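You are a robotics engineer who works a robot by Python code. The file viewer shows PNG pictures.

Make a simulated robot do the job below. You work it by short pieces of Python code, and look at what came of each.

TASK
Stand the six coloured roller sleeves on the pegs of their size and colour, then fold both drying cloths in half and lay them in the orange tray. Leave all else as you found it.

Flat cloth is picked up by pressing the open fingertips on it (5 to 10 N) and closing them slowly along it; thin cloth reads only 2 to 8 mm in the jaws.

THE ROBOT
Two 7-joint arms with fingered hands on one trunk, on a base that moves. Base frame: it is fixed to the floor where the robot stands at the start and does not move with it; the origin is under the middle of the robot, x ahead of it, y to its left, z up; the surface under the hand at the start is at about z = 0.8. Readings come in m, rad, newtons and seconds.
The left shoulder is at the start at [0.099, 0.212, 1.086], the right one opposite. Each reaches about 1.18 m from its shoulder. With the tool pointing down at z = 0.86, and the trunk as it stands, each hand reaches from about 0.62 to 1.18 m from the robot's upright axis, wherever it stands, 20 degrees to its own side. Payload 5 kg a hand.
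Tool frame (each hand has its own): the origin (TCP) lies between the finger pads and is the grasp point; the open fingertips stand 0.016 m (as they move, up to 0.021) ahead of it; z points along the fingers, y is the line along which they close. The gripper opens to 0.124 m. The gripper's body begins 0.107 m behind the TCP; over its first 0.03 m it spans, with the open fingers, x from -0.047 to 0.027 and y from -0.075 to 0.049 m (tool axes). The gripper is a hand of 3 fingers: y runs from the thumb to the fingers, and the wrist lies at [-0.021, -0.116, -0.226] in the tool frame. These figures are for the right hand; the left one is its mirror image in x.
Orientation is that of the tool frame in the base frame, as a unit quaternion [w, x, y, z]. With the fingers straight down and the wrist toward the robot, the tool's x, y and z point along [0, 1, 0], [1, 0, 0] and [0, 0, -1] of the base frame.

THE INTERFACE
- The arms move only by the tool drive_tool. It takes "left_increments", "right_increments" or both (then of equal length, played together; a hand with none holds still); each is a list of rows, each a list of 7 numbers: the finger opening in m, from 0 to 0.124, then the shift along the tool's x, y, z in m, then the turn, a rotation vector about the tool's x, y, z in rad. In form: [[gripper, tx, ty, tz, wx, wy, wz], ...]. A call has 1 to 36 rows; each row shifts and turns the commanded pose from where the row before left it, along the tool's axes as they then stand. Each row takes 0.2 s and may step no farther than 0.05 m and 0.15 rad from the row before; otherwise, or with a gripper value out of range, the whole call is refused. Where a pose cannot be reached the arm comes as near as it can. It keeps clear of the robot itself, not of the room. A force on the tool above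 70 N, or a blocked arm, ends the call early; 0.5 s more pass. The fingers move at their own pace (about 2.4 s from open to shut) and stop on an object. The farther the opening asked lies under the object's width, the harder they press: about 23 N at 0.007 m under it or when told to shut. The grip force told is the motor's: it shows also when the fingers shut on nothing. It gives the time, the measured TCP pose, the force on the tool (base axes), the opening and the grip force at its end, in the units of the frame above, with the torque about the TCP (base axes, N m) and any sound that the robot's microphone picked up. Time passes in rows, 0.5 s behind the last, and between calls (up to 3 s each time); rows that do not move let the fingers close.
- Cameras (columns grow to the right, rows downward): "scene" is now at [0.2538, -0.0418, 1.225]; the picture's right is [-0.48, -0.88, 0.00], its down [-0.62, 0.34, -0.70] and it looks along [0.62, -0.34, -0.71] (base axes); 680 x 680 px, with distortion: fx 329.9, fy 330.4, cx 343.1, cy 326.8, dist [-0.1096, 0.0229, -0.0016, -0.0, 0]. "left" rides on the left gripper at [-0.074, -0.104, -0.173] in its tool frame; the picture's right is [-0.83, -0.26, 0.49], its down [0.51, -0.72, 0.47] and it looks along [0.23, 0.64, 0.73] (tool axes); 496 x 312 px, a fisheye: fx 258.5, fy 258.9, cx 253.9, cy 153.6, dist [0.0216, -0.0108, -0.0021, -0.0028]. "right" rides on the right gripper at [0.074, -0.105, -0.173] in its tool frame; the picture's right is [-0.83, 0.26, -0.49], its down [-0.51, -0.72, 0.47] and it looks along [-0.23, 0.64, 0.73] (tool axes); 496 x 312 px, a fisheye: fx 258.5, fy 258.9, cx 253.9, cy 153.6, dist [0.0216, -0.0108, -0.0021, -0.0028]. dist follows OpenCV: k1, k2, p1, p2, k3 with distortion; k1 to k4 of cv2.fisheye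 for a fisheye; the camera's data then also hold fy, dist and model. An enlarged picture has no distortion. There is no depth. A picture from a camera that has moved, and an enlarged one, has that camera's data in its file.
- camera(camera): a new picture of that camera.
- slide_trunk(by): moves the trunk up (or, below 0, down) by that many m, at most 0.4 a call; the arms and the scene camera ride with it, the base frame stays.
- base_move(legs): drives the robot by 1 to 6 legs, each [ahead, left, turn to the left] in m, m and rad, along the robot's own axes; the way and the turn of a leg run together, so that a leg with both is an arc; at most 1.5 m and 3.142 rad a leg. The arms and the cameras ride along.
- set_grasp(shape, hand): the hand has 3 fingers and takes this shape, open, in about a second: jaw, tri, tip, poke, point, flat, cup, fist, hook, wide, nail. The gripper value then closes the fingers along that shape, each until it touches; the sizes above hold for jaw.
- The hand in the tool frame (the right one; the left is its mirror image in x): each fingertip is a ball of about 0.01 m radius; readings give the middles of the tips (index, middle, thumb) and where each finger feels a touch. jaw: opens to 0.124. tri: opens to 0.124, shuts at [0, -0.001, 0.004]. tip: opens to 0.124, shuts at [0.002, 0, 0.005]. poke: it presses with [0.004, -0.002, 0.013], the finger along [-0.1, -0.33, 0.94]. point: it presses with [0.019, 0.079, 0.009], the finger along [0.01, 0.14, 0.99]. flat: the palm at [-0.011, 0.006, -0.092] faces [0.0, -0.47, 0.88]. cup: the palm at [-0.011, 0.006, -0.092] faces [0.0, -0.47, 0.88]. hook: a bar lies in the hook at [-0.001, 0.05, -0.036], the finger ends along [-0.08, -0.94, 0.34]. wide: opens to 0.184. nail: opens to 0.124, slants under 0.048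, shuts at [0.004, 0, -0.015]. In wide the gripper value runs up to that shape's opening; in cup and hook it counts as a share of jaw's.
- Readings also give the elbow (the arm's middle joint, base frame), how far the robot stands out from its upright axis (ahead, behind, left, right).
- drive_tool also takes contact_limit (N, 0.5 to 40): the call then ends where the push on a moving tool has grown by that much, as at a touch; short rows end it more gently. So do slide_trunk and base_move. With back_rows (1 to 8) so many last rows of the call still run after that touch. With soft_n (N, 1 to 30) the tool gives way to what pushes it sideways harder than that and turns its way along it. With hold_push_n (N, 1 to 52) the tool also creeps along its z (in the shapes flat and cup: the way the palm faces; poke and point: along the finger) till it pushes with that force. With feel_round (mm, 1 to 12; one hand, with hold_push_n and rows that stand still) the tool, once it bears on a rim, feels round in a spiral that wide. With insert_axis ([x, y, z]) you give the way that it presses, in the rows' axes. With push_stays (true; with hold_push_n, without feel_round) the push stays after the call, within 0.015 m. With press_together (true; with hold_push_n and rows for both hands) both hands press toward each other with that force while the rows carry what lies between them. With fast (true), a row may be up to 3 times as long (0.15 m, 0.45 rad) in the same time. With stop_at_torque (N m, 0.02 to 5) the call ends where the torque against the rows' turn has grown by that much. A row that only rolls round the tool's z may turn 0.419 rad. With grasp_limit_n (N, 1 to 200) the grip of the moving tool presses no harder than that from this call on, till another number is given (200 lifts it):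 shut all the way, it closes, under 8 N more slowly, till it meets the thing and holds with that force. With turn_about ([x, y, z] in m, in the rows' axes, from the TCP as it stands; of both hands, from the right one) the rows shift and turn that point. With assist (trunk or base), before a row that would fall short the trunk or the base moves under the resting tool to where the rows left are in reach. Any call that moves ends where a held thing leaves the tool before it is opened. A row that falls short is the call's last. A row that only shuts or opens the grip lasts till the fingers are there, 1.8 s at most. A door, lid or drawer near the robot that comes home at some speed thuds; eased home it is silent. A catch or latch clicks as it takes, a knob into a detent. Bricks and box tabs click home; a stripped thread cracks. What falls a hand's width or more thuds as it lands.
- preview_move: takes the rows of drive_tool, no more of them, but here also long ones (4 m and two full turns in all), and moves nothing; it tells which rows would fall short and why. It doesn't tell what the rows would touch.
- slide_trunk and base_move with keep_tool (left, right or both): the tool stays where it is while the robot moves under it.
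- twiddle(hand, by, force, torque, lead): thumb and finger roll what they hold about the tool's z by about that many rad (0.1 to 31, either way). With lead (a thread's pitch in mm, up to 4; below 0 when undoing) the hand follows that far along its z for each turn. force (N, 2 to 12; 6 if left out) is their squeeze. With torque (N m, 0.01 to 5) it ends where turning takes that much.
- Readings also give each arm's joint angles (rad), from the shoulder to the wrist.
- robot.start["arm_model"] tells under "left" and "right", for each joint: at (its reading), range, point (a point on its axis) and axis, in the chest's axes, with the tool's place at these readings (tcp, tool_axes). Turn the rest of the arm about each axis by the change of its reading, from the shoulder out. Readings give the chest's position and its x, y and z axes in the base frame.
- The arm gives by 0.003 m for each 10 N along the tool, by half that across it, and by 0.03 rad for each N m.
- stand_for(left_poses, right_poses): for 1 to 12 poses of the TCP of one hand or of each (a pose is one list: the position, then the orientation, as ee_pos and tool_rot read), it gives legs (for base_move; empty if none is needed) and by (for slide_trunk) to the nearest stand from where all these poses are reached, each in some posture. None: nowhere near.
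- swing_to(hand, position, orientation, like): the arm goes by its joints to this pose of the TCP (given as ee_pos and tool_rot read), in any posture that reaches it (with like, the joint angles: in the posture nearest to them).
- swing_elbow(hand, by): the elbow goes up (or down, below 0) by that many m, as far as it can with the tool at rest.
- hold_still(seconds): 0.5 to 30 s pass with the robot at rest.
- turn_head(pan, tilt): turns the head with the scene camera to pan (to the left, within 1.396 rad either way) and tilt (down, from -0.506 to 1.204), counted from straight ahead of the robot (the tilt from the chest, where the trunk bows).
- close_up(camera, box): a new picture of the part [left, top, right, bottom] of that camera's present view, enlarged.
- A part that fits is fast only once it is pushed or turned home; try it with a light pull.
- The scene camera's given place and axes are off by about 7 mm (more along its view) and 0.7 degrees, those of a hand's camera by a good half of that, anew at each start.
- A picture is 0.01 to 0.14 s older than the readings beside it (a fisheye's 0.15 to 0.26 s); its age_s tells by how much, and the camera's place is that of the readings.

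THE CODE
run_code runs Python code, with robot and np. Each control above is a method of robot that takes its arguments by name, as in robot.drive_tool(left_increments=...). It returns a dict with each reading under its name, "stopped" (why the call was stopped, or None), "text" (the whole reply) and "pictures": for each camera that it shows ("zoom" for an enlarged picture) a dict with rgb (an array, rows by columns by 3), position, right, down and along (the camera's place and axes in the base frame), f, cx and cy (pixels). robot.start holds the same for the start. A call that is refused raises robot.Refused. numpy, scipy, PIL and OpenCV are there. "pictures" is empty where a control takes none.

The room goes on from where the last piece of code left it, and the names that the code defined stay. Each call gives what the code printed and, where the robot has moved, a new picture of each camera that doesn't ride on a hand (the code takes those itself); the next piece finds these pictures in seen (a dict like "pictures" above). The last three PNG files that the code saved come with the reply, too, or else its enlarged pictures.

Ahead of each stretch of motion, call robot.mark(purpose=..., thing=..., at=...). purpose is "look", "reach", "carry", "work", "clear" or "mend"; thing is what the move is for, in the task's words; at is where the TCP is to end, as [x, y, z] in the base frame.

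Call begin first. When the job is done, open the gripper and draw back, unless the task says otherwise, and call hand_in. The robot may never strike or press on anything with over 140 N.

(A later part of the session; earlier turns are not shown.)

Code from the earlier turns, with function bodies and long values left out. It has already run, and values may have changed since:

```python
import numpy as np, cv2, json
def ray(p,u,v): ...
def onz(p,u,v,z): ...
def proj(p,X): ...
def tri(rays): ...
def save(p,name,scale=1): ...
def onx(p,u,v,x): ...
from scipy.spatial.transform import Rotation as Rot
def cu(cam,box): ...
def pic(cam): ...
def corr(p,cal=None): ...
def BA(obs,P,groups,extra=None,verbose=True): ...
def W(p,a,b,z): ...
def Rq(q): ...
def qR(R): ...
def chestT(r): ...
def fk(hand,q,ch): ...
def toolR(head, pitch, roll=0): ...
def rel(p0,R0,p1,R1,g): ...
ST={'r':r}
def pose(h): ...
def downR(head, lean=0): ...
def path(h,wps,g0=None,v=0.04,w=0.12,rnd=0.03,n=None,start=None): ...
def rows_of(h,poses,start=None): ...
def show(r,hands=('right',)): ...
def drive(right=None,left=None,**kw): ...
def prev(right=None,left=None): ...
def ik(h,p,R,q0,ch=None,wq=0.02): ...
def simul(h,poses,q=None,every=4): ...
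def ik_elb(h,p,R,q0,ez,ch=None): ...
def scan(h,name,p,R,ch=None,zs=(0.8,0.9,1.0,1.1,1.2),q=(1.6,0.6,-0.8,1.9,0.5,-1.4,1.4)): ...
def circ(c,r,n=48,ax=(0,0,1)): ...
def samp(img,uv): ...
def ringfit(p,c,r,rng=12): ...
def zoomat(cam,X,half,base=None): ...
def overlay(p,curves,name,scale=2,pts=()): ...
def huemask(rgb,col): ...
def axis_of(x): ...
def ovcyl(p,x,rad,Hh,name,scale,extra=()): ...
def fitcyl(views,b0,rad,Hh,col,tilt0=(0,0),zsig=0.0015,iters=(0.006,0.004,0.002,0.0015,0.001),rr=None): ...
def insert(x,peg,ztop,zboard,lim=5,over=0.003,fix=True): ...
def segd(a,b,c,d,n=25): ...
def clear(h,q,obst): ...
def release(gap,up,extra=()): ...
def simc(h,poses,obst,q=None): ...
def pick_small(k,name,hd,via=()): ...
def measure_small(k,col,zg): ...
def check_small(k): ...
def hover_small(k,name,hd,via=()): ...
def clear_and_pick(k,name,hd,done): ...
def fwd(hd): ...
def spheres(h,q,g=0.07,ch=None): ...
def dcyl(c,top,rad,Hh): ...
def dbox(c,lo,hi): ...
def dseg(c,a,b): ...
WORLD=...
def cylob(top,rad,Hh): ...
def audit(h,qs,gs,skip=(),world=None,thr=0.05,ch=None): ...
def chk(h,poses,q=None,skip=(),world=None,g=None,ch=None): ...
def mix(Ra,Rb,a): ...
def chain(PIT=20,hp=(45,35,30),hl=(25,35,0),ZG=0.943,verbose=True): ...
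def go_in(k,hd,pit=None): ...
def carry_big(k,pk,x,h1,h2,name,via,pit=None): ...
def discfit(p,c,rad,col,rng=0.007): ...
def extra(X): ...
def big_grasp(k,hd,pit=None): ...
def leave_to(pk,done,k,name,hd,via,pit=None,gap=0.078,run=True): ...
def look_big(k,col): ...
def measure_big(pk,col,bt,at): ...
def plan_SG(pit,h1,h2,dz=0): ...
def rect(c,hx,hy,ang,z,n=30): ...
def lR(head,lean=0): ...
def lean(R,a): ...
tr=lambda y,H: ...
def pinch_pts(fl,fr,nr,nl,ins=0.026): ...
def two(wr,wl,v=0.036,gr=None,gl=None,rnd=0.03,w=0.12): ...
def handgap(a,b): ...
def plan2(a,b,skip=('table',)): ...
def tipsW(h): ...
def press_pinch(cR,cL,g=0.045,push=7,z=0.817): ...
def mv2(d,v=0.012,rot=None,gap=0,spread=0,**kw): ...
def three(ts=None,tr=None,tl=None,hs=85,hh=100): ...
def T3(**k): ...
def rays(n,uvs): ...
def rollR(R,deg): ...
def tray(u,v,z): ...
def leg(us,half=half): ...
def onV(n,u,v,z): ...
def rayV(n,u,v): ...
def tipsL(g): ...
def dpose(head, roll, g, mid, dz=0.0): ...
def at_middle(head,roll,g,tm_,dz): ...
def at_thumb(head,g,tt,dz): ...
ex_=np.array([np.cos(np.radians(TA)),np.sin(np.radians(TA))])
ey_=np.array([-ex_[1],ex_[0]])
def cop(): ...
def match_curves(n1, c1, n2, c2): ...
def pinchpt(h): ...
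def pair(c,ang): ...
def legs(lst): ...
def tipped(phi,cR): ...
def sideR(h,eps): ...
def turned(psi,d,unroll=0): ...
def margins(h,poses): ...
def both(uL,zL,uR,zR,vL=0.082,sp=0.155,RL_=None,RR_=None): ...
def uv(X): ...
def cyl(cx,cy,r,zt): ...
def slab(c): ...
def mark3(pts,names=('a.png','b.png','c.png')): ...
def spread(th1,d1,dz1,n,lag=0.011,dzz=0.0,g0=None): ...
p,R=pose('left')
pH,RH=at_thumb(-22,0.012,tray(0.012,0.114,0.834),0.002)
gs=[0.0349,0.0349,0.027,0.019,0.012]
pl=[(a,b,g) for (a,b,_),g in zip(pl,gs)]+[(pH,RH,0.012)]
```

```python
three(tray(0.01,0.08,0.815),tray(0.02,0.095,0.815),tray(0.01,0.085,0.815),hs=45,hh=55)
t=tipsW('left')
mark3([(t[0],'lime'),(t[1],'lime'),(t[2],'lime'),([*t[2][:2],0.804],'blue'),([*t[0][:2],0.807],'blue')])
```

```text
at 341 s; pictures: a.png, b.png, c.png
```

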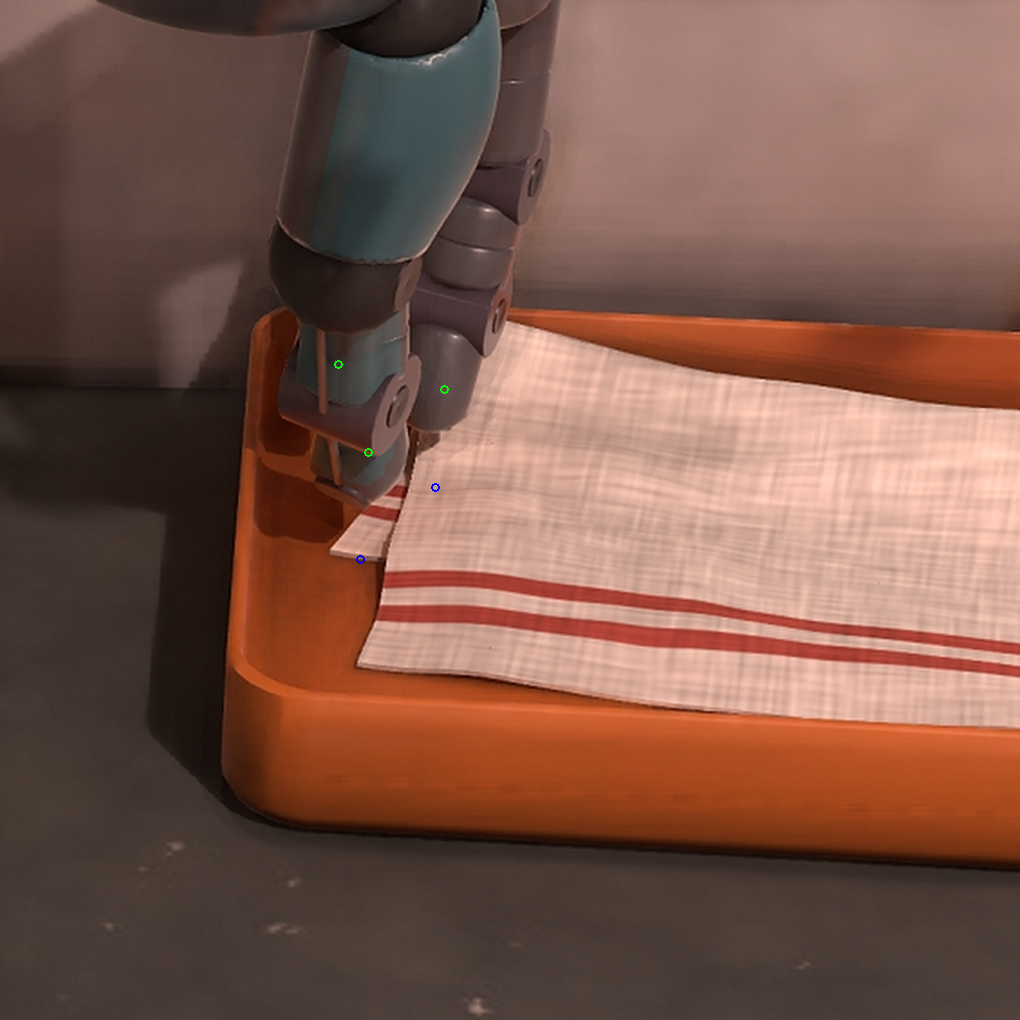

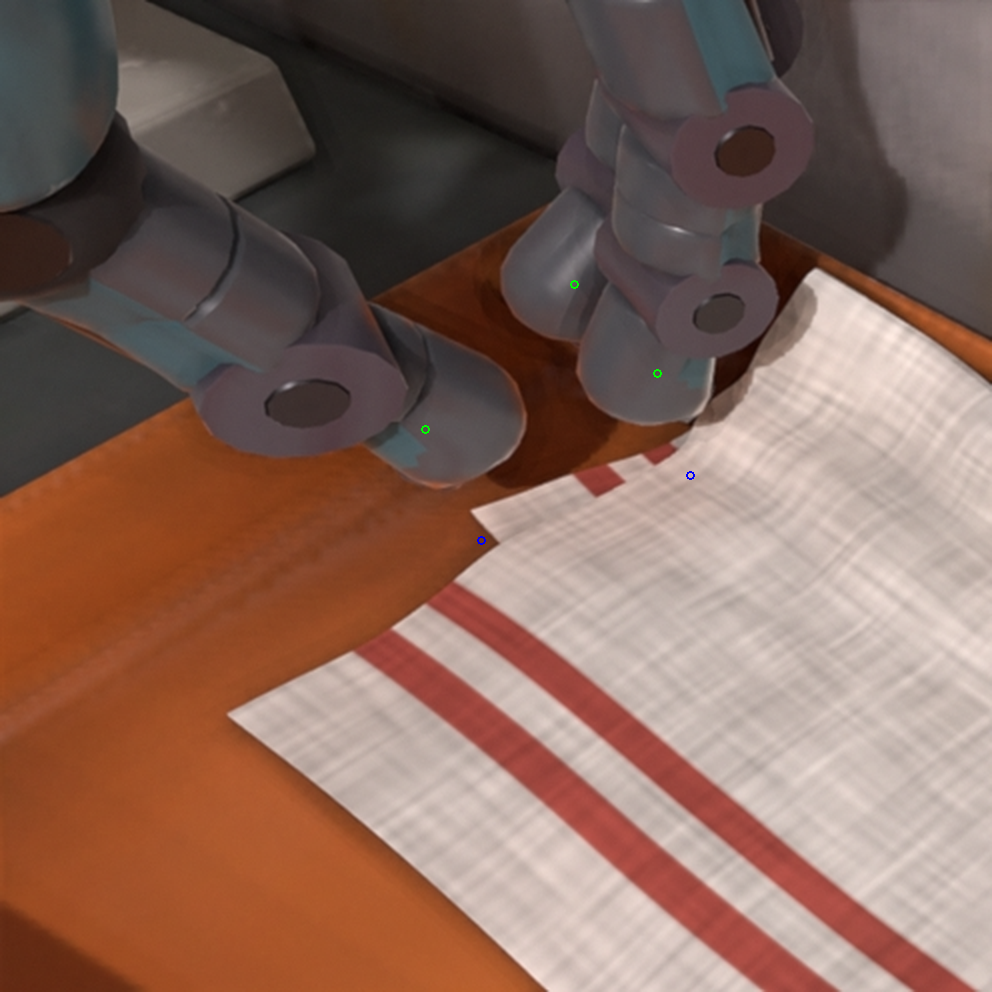

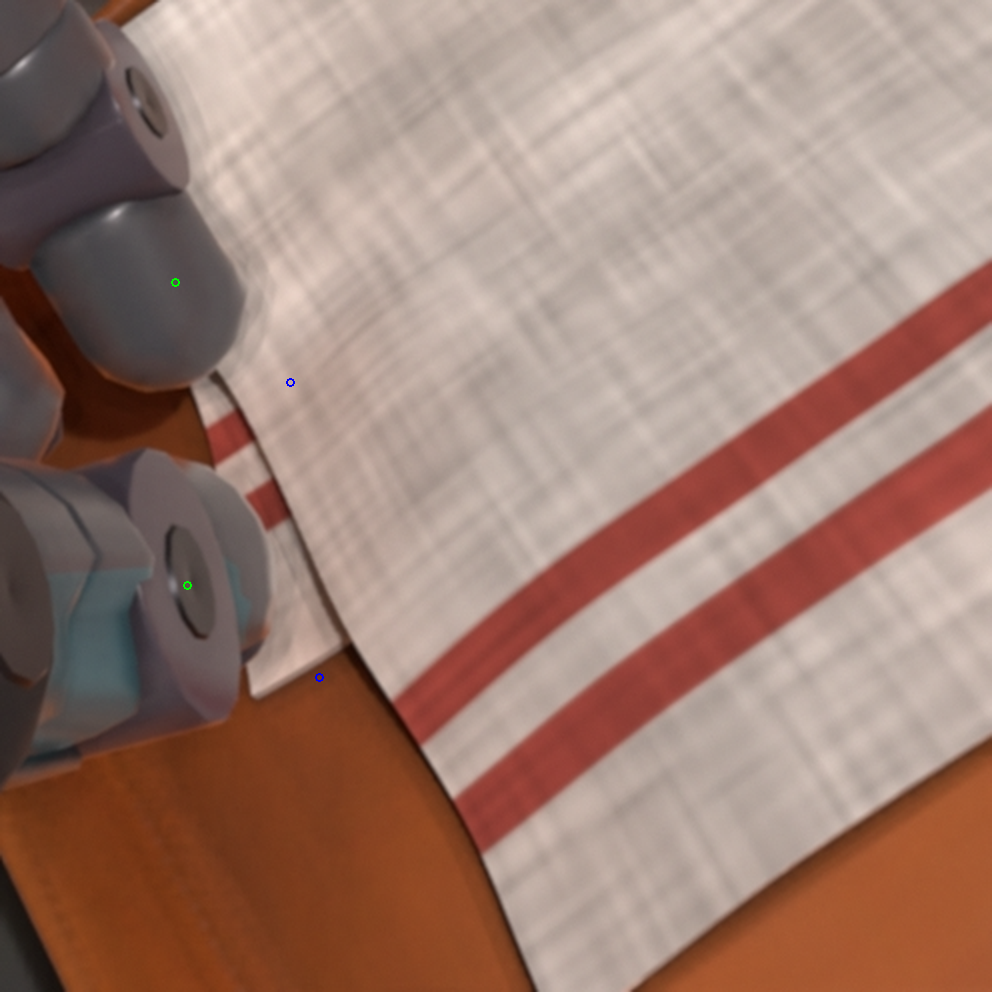

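```python
for k,a in dict(TL=dict(s=(357,664),r=(228,714)),BL=dict(s=(330,552),r=(471,511),l=(255,697)),Tst_far=dict(s=(385,573),r=(455,581),l=(393,703)),Tst_near=dict(s=(377,619),r=(355,651),l=(483,852)),F=dict(s=(500,320),r=(815,268))).items():
    X,e=T3(**a);print(k,uv(X),e)
for z in (0.806,0.81,0.814): print(z,'top edge',uv(onV('l',350,642,z)),uv(onV('l',290,519,z)),uv(onV('l',240,410,z)),'|',uv(onV('r',499,543,z)),uv(onV('r',596,497,z)),uv(onV('r',676,447,z)))
print('Bedge',uv(onV('r',574,474,0.804)),uv(onV('r',642,453,0.804)),uv(onV('l',215,465,0.804)))
```

```text
TL [-0.0318  0.1132  0.8039] [0.1 0.1]
BL [0.0153 0.1193 0.8032] [0.2 0.1 0.1]
Tst_far [0.0021 0.1072 0.8061] [0.1 0.1 0.2]
Tst_near [-0.0148  0.1089  0.8046] [0.1 0.2 0.2]
F [0.0652 0.0841 0.8401] [3.4 3.4]
0.806 top edge [0.0105 0.1073 0.806 ] [0.0266 0.1047 0.806 ] [0.0421 0.1018 0.806 ] | [0.0115 0.1082 0.806 ] [0.0274 0.1042 0.806 ] [0.0436 0.1028 0.806 ]
0.81 top edge [0.008  0.1066 0.81  ] [0.0238 0.1041 0.81  ] [0.039  0.1012 0.81  ] | [0.0098 0.1048 0.81  ] [0.0254 0.1009 0.81  ] [0.0413 0.0995 0.81  ]
0.814 top edge [0.0055 0.1059 0.814 ] [0.0209 0.1034 0.814 ] [0.0358 0.1007 0.814 ] | [0.008  0.1015 0.814 ] [0.0234 0.0976 0.814 ] [0.0391 0.0963 0.814 ]
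Bedge [0.0303 0.1126 0.804 ] [0.0404 0.1078 0.804 ] [0.0405 0.1082 0.804 ]
at 341 s; pictures: none, as the robot has not moved
```

```python
for head,g,dz in ((-28,0.008,0.002),(-28,0.008,0.0035),(-28,0.008,0.005),(-30,0.014,0.005),(-30,0.014,0.003)):
    p,R=at_thumb(head,g,tray(0.0215,0.115,0.8165),dz)
    print(head,g,dz,np.round(p,4),'lean',round(np.degrees(np.arcsin(R[2,1])),1),[uv(p+R@t) for t in tipsL(g)])
    chk('left',[(p,R,g)])
print(WORLD['wall'](np.array([1.0,-0.36,0.9])),WORLD['wall'](np.array([1.0,-0.47,0.9])))
print(ST['r']['text'])
```

```text
-28 0.008 0.002 [ 1.0052 -0.3639  0.8218] lean 6.5 [array([0.0443, 0.0949, 0.8185]), array([0.054 , 0.1179, 0.8181]), array([0.0215, 0.115 , 0.8165])]
  near: {'table': (0.006, 'tip', 1), 'wall': (0.011, 'mcp', 1), 'on_PR': (0.044, 'wrist', 1)} | joint margin 0.62 j2 | max step 0.15 | q [ 1.88  0.21 -1.07  1.11  0.87 -1.06  0.31] elb [ 0.55 -0.    0.95]
-28 0.008 0.0035 [ 1.005  -0.3637  0.8225] lean 9.5 [array([0.0442, 0.095 , 0.82  ]), array([0.0539, 0.1179, 0.8195]), array([0.0215, 0.115 , 0.8165])]
  near: {'table': (0.006, 'tip', 1), 'wall': (0.015, 'mcp', 1), 'on_PR': (0.048, 'wrist', 1)} | joint margin 0.62 j2 | max step 0.12 | q [ 1.86  0.24 -1.07  1.15  0.84 -1.02  0.34] elb [0.55 0.01 0.95]
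-28 0.008 0.005 [ 1.0047 -0.3636  0.8232] lean 12.5 [array([0.044 , 0.0951, 0.8215]), array([0.0537, 0.118 , 0.821 ]), array([0.0215, 0.115 , 0.8165])]
  near: {'table': (0.006, 'tip', 1), 'wall': (0.016, 'mcp', 0), 'on_PR': (0.05, 'palm', 1), 'on_pg': (0.045, 'wrist', 1)} | joint margin 0.62 j2 | max step 0.17 | q [ 1.84  0.26 -1.07  1.2   0.8  -0.97  0.37] elb [0.55 0.02 0.94]
-30 0.014 0.005 [ 1.0072 -0.3656  0.8233] lean 10.3 [array([0.0487, 0.0917, 0.8215]), array([0.0593, 0.1143, 0.821 ]), array([0.0215, 0.115 , 0.8165])]
  near: {'table': (0.006, 'tip', 1), 'wall': (0.013, 'pip', 1), 'on_PR': (0.043, 'wrist', 1), 'on_pg': (0.047, 'wrist', 1)} | joint margin 0.62 j2 | max step 0.17 | q [ 1.86  0.24 -1.06  1.15  0.86 -0.99  0.29] elb [0.55 0.01 0.94]
-30 0.014 0.003 [ 1.0075 -0.3657  0.8223] lean 7.0 [array([0.049 , 0.0916, 0.8195]), array([0.0594, 0.1142, 0.8191]), array([0.0215, 0.115 , 0.8165])]
  near: {'table': (0.006, 'tip', 1), 'wall': (0.009, 'mcp', 1), 'on_PR': (0.039, 'wrist', 1)} | joint margin 0.61 j2 | max step 0.21 | q [ 1.88  0.21 -1.06  1.09  0.9  -1.04  0.26] elb [ 0.56 -0.    0.95]
0.07120000000000015 0.06790000000000007
clock: 340.8
left_ee_pos: [0.9975, -0.3641, 0.8359]
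left_tool_rot: [0.038, 0.827, 0.56, 0.029]
left_wrist_force: [-0.2, 0.5, -0.1]
left_ft_torque: [0.01, 0.0, 0.0]
left_finger_gap: 0.014
left_finger_force: 0.1
left_shape: jaw
left_fingertips: [[-0.0085, 0.0157, 0.0051], [0.0165, 0.0155, 0.0039], [-0.0006, -0.0162, 0.0032]]
left_joint angles: [1.899, 0.215, -1.08, 1.152, 0.796, -1.141, 0.463]
left_elbow: [0.5578, -0.0011, 0.9589]
right_ee_pos: [0.9836, -0.5585, 0.8432]
right_tool_rot: [-0.096, 0.67, 0.728, 0.113]
right_wrist_force: [-0.7, 0.8, -0.2]
right_ft_torque: [0.02, 0.0, 0.0]
right_finger_gap: 0.0
right_finger_force: 22.8
right_shape: jaw
right_fingertips: [[0.009, -0.0048, 0.0021], [-0.0147, -0.0003, 0.0037], [-0.0006, -0.0112, 0.0007]]
right_joint angles: [2.161, 0.798, -1.581, 1.25, 1.541, -0.789, 0.471]
right_elbow: [0.454, -0.8131, 1.0703]
left joints allow a turn about the tool's z of: [1.222, -1.745]
trunk travel left (down, up): [-0.275, 0.289]
robot x, y, heading: [-0.0008, -0.2815, -0.006]
stands out: [1.067, 0.297, 0.379, 0.606]
chest position: [0.082, -0.2814, 1.0987]
chest axes: [[0.8071, -0.0043, -0.5904], [0.0053, 1.0, -0.0001], [0.5904, -0.0031, 0.8071]]
head pan, tilt: [0.0, 0.682]
at 341 s; pictures: none, as the robot has not moved
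```

```python
p1,R1_=at_thumb(-28,0.008,tray(0.0235,0.1148,0.8225),0.005)
pl=path('left',[(p1,R1_,0.008)],g0=0.008,n=3)
robot.mark(purpose='mend',thing='white drying cloth',at=[float(x) for x in p1])
r=drive(left=rows_of('left',pl))
print([uv(t) for t in tipsW('left')]);cop()
th=uv(tipsW('left')[2])
if abs(th[0]-0.0225)<0.003 and abs(th[1]-0.1148)<0.002 and abs(r['left_wrist_force'][0])<2.5:
    p,R=pose('left');d=R.T@np.array([*(-0.015*ex_+0.0015*ey_),0])
    rows=[[0.008,0,0,0,0,0,0]]*4+[[0.008,*[float(x) for x in d*f],0,0,0] for f in (0.2,0.3,0.3,0.2)]
    robot.mark(purpose='work',thing='white drying cloth',at=[float(x) for x in p+R@d-[0,0,0.005]])
    r=drive(left=rows,hold_push_n=3.5)
    print([uv(t) for t in tipsW('left')]);cop()
```

```text
t 341.8 stopped: None
left pos [1.0078, -0.364, 0.8296] rot [0.094, 0.851, 0.514, 0.055] F [-0.4, -0.2, -0.1] gap 0.0073 grip 0.1 elbow [0.5443, 0.0168, 0.9393] q [1.848, 0.257, -1.058, 1.194, 0.808, -0.984, 0.361]
   left_touch : [None, [0.0182, 0.0352, 0.0033], None]
   left joints allow a turn about the tool's z of : [1.222, -1.92]
[array([0.0458, 0.0964, 0.8277]), array([0.0556, 0.1183, 0.8284]), array([0.0238, 0.1148, 0.8219])]
right [-0.7 -0.1 -0.2] [-0.01  0.02 -0.05] cop 0.044 0.042 [[0.9779, -0.5496, 0.8437], [0.9844, -0.5713, 0.8355], [0.9723, -0.5596, 0.8421]]
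left [-0.4 -0.2 -0.1] [-0.01 -0.04  0.01] cop -0.464 0.068 [[1.0159, -0.3773, 0.8277], [1.0273, -0.3562, 0.8284], [0.9953, -0.3573, 0.8219]]
t 343.8 stopped: None
left pos [0.9929, -0.3602, 0.8235] rot [0.094, 0.851, 0.514, 0.055] F [0.6, -0.3, -0.1] gap 0.0074 grip 0.0 elbow [0.5446, 0.0284, 0.9316] q [1.827, 0.279, -1.056, 1.25, 0.789, -0.998, 0.391]
   left joints allow a turn about the tool's z of : [1.396, -2.094]
[array([0.0324, 0.0982, 0.8217]), array([0.0421, 0.1208, 0.8221]), array([0.0086, 0.1174, 0.8158])]
right [ 0.3 -1.  -0.1] [ 0.02  0.02 -0.05] cop 0.248 -0.36 [[0.9781, -0.5496, 0.8435], [0.9846, -0.5713, 0.8353], [0.9725, -0.5596, 0.8419]]
left [ 0.6 -0.3 -0.1] [ 0.02 -0.01  0.  ] cop -0.004 -0.248 [[1.0026, -0.3745, 0.8217], [1.0141, -0.3527, 0.8221], [0.9804, -0.3535, 0.8158]]
at 344 s; pictures: scene
```

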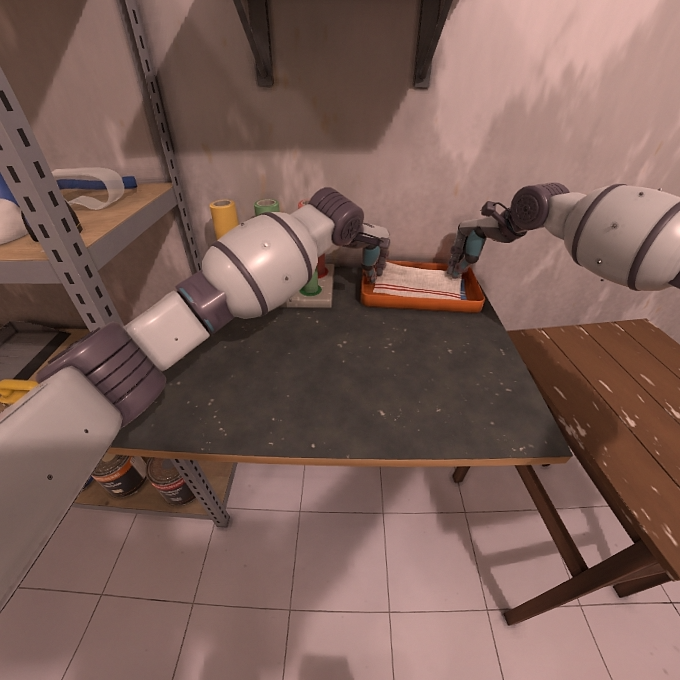

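```python
three(tray(0.0,0.08,0.815),tray(0.01,0.095,0.815),tray(0.0,0.085,0.815),hs=45,hh=60)
t=tipsW('left')
mark3([(t[0],'lime'),(t[1],'lime'),(t[2],'lime'),([*t[2][:2],0.804],'blue'),([*t[0][:2],0.807],'blue')])
```

```text
at 344 s; pictures: a.png, b.png, c.png
```

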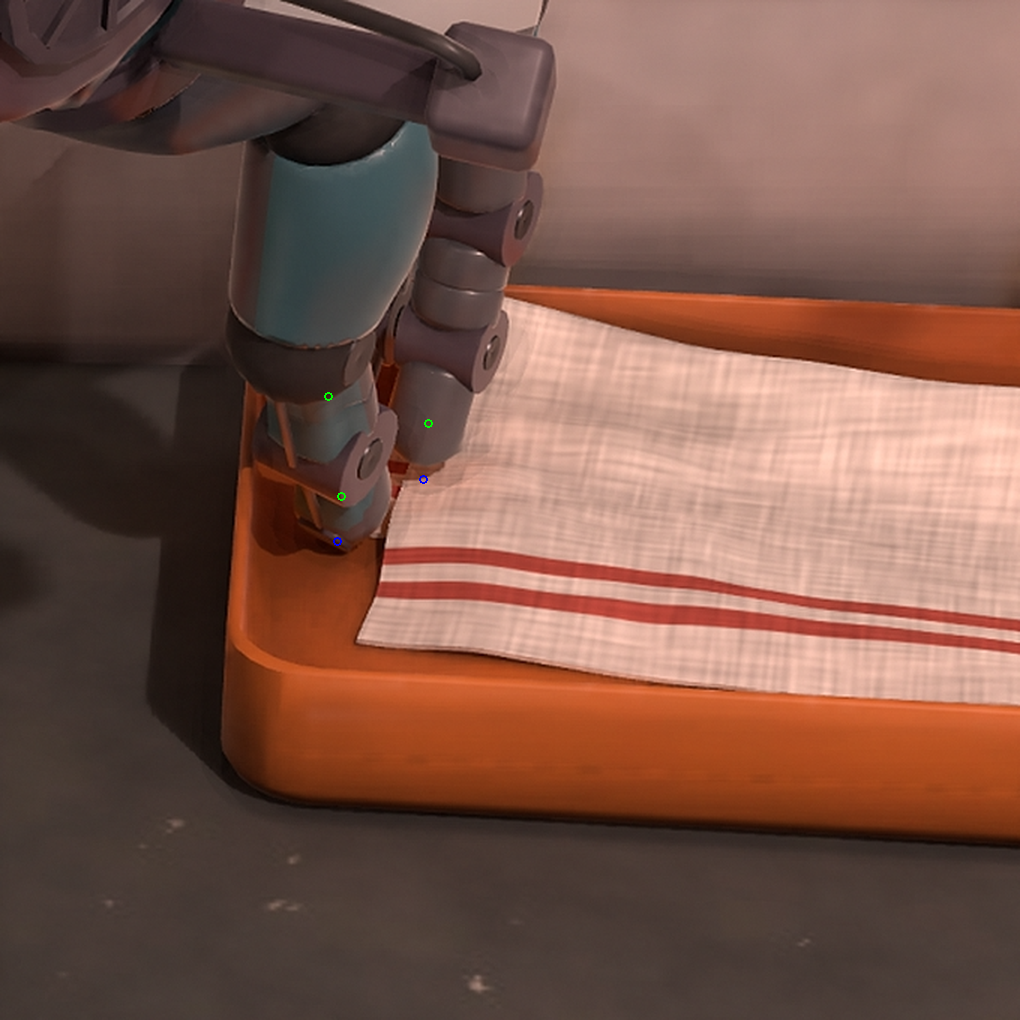

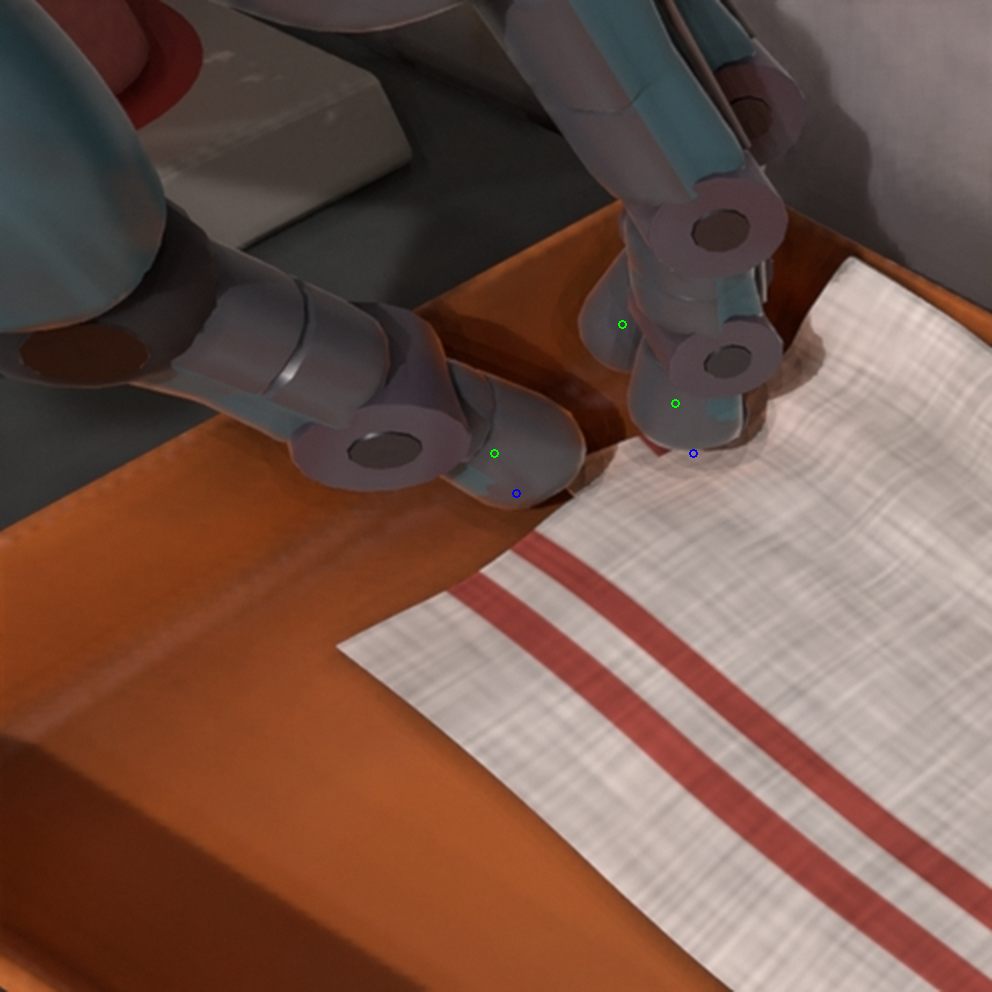

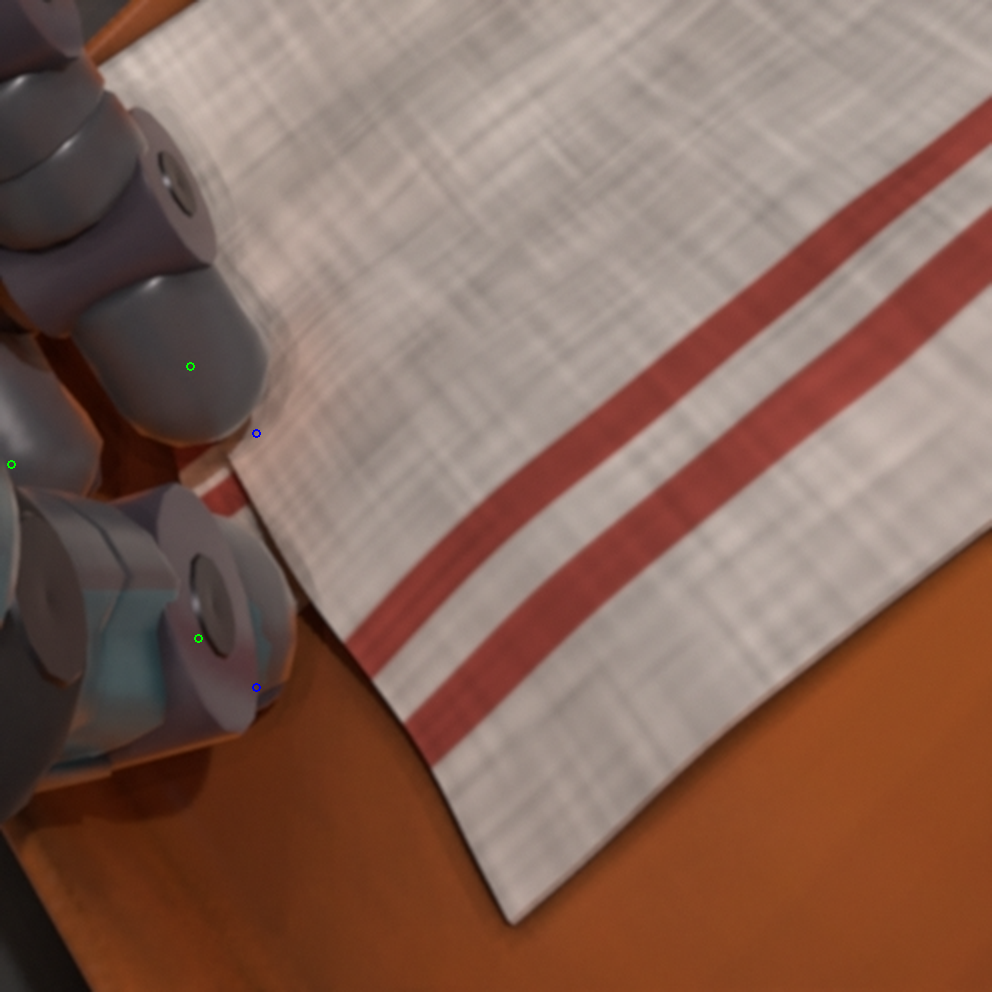

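```python
p,R=pose('left');t=ST['r']['left_fingertips']
tl=np.array([-0.0005,-0.0118,0.0033])
tgt=tray(0.0218,0.1146,0.8158)-R@tl
print(uv(p),uv(tgt),t)
pl=[(p+[0,0,0.004],R,0.003),(p*0.55+tgt*0.45+[0,0,0.0065],R,0.003),(tgt+[0,0,0.005],R,0.003),(tgt+[0,0,0.001],R,0.003),(tgt+[0,0,-0.0025],R,0.003)]
robot.mark(purpose='mend',thing='white drying cloth',at=[float(x) for x in tgt])
r=drive(left=rows_of('left',pl))
print([uv(t) for t in tipsW('left')]);cop()
three(tray(0.0,0.08,0.815),tray(0.02,0.10,0.815),tray(0.01,0.095,0.815),hs=45,hh=45)
t=tipsW('left')
mark3([(t[0],'lime'),(t[1],'lime'),(t[2],'lime'),([*t[2][:2],0.804],'blue'),([*t[0][:2],0.807],'blue')])
```

```text
[0.0216 0.1117 0.8235] [0.0319 0.1108 0.8216] [[-0.0081, 0.0145, 0.0051], [0.0165, 0.0146, 0.0046], [0.0001, -0.0155, 0.0045]]
t 345.3 stopped: None
left pos [1.0021, -0.3633, 0.8213] rot [0.094, 0.851, 0.514, 0.055] F [1.0, -0.5, 4.4] gap 0.0039 grip 0.1 elbow [0.5457, 0.0194, 0.9301] q [1.831, 0.26, -1.052, 1.208, 0.792, -0.984, 0.37]
   left_touch : [None, None, [-0.0052, -0.0128, 0.0152]]
   left joints allow a turn about the tool's z of : [1.222, -1.92]
[array([0.0383, 0.0969, 0.8191]), array([0.0476, 0.1201, 0.8197]), array([0.0235, 0.1122, 0.8174])]
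right [ 0.1 -0.4  0.5] [0.   0.   0.01] cop -0.003 0.013 [[0.9778, -0.5498, 0.8439], [0.9843, -0.5715, 0.8357], [0.9722, -0.5598, 0.8423]]
left [ 1.  -0.5  4.4] [0.01 0.03 0.  ] cop -0.01 0.004 [[1.0085, -0.3763, 0.8191], [1.0194, -0.3538, 0.8197], [0.9948, -0.3599, 0.8174]]
at 345 s; pictures: scene, a.png, b.png, c.png
```

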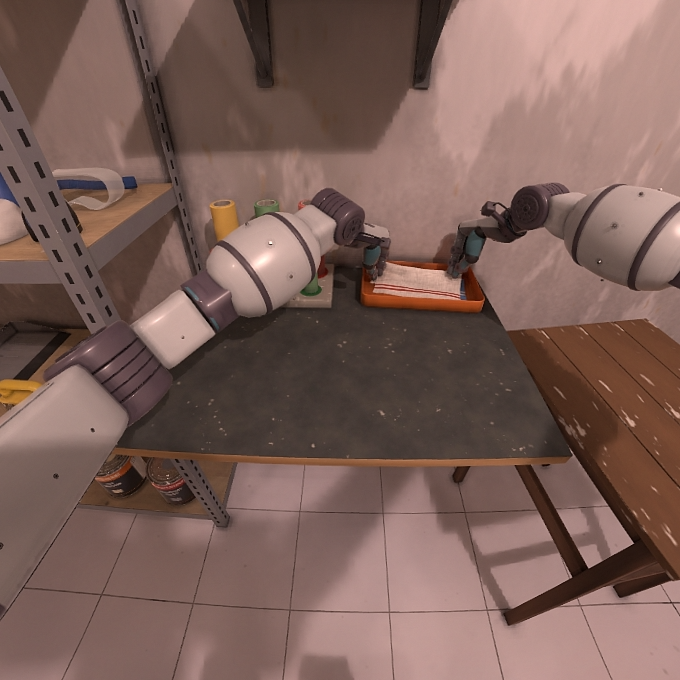

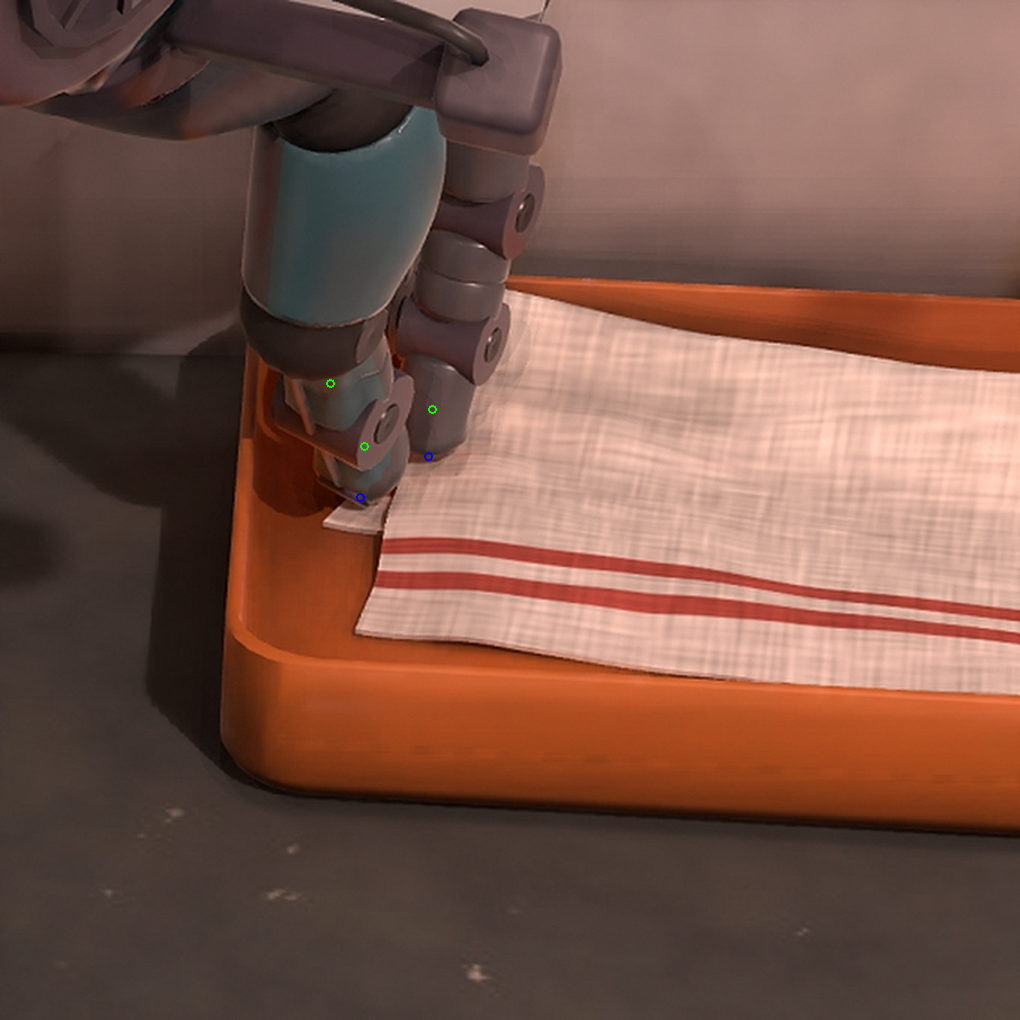

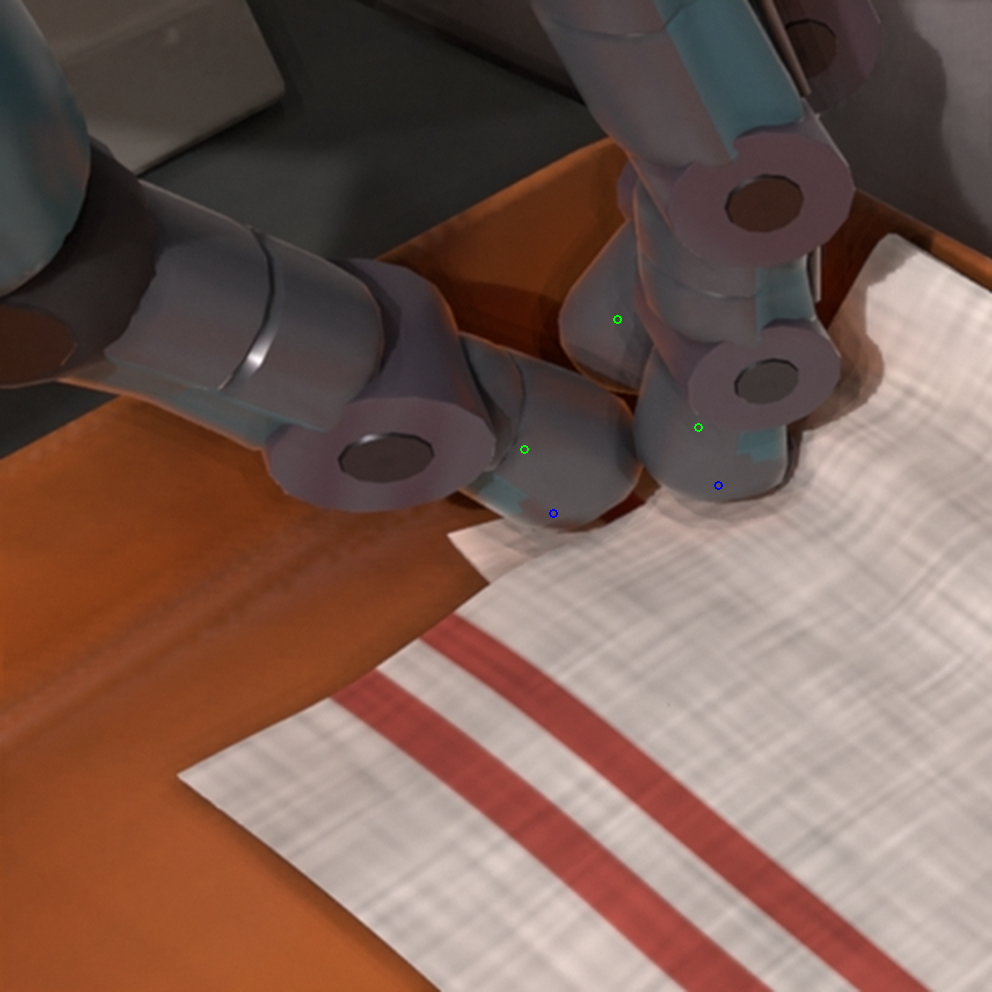

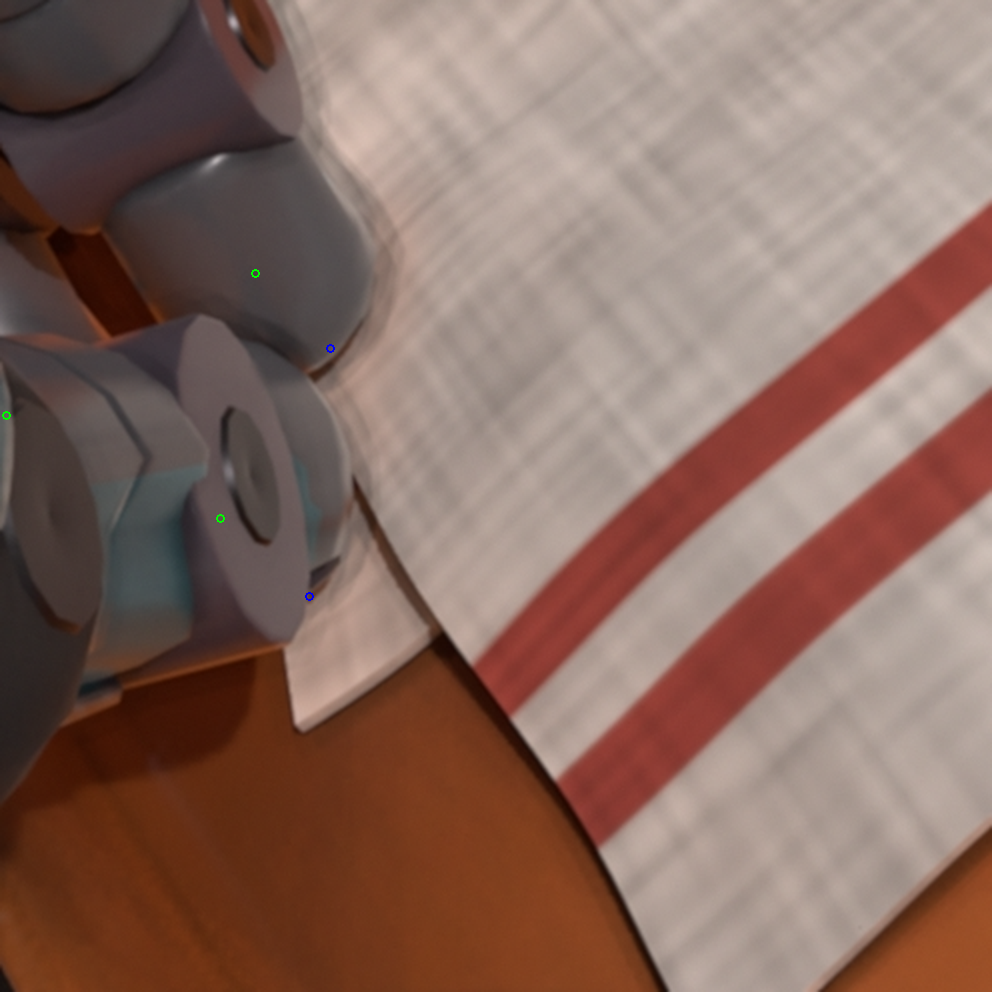

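```python
def spread2(th1,ix1,zt1,zi1,gs,lag):
    # gs: commanded gaps per row (steps >= 0.003); poses follow the expected real opening
    t=tipsW('left');th0=uv(t[2])[:2];ix0=uv(t[0])[:2];p0,R0p=pose('left');n=len(gs)-1
    d0=ix0-th0;tl=tipsL(np.sqrt(d0@d0-0.0092**2)-0.021);zi0=(p0+R0p@tl[0])[2];zt0=(p0+R0p@tl[2])[2]
    def model(th,ix,zt,zi):
        d=ix-th;y=np.sqrt(d@d-0.0092**2);g=y-0.021
        head=np.degrees(np.arctan2(d[1],d[0])+np.arctan2(0.0092,y))-4.3
        p,R=at_thumb(head,g,tray(th[0],th[1],zt),zi-zt);return p,R,g
    pm,Rm,gm=model(th0,ix0,zt0,zi0)
    print('start',np.round(pm-p0,4),np.degrees(Rot.from_matrix(Rm.T@R0p).as_rotvec()).round(1),round(zt0,4),round(zi0,4))
    out=[]
    for k in range(1,n+1):
        s=k/n;s2=min(1,2*s)
        p,R,g=model(th0+s*(np.array(th1)-th0),ix0+s*(np.array(ix1)-ix0),zt0+s*(zt1-zt0),zi0+s2*(zi1-zi0))
        out.append((p+(p0-pm)*[1,1,0],R,g))
    out.append(out[-1]);print('real gaps',np.round([o[2] for o in out],4))
    return [(p,R,g) for (p,R,_),g in zip(out,gs)]
pl=spread2((-0.002,0.1122),(0.0383,0.0945),0.8145,0.8172,[0.003,0.009,0.0145,0.0195,0.0245,0.029],0)
for p,R,g in pl: print(uv(p),round(np.degrees(np.arctan2(R[1,1],R[0,1])),1),round(np.degrees(np.arcsin(R[2,1])),1),round(g,4))
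chk('left',pl)
```

```text
start [ 0.0004 -0.0005  0.    ] [ 0.1 -0.8  3. ] 0.8156 0.8185
real gaps [0.0027 0.0074 0.0122 0.0171 0.022  0.022 ]
[0.0285 0.109  0.821 ] -21.5 9.5 0.003
[0.0259 0.1088 0.8206] -19.4 7.3 0.009
[0.0234 0.1085 0.8204] -17.9 6.1 0.0145
[0.0208 0.1083 0.8203] -16.8 5.7 0.0195
[0.0182 0.108  0.8202] -15.9 5.3 0.0245
[0.0182 0.108  0.8202] -15.9 5.3 0.029
  near: {'table': (0.004, 'tip', 6), 'wall': (0.019, 'mcp', 2), 'on_pg': (0.046, 'wrist', 0)} | joint margin 0.61 j2 | max step 0.13 | q [ 1.86  0.21 -1.07  1.19  0.69 -1.19  0.6 ] elb [ 0.55 -0.    0.94]
at 345 s; pictures: none, as the robot has not moved
```

```python
robot.mark(purpose='work',thing='white drying cloth',at=[float(x) for x in pl[-1][0]])
r=drive(left=rows_of('left',pl))
print([uv(t) for t in tipsW('left')]);cop();print(r['left_fingertips'])
```

```text
t 347.2 stopped: None
left pos [0.9906, -0.364, 0.8229] rot [0.035, 0.801, 0.597, 0.026] F [-1.4, -0.3, 4.1] gap 0.0336 grip 16.5 elbow [0.5534, -0.0042, 0.9465] q [1.864, 0.206, -1.066, 1.185, 0.703, -1.19, 0.576]
   left_touch : [None, None, [-0.0053, -0.0309, 0.0159]]
   left joints allow a turn about the tool's z of : [1.396, -1.571]
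[array([0.038 , 0.0942, 0.8207]), array([0.0447, 0.1191, 0.8207]), array([-0.008 ,  0.1135,  0.8165])]
right [ 0.  -0.4  1. ] [-0.02  0.    0.  ] cop -0.0 -0.014 [[0.9776, -0.5495, 0.844], [0.9841, -0.5712, 0.8358], [0.972, -0.5596, 0.8424]]
left [-1.4 -0.3  4.1] [0.02 0.09 0.  ] cop -0.016 0.006 [[1.0079, -0.3789, 0.8207], [1.0165, -0.3546, 0.8207], [0.9635, -0.3562, 0.8165]]
[[-0.0093, 0.0206, 0.004], [0.0164, 0.0219, 0.0041], [-0.0003, -0.0286, 0.0039]]
at 347 s; pictures: scene
```

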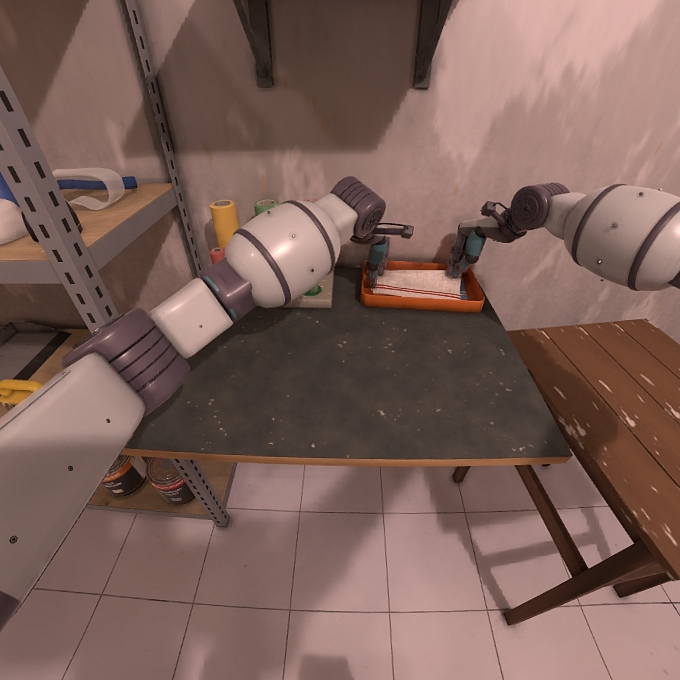

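```python
three(tray(0.0,0.08,0.815),tray(0.01,0.095,0.815),tray(0.0,0.09,0.815),hs=45,hh=55)
```

```text
at 348 s; pictures: a.png, b.png, c.png
```

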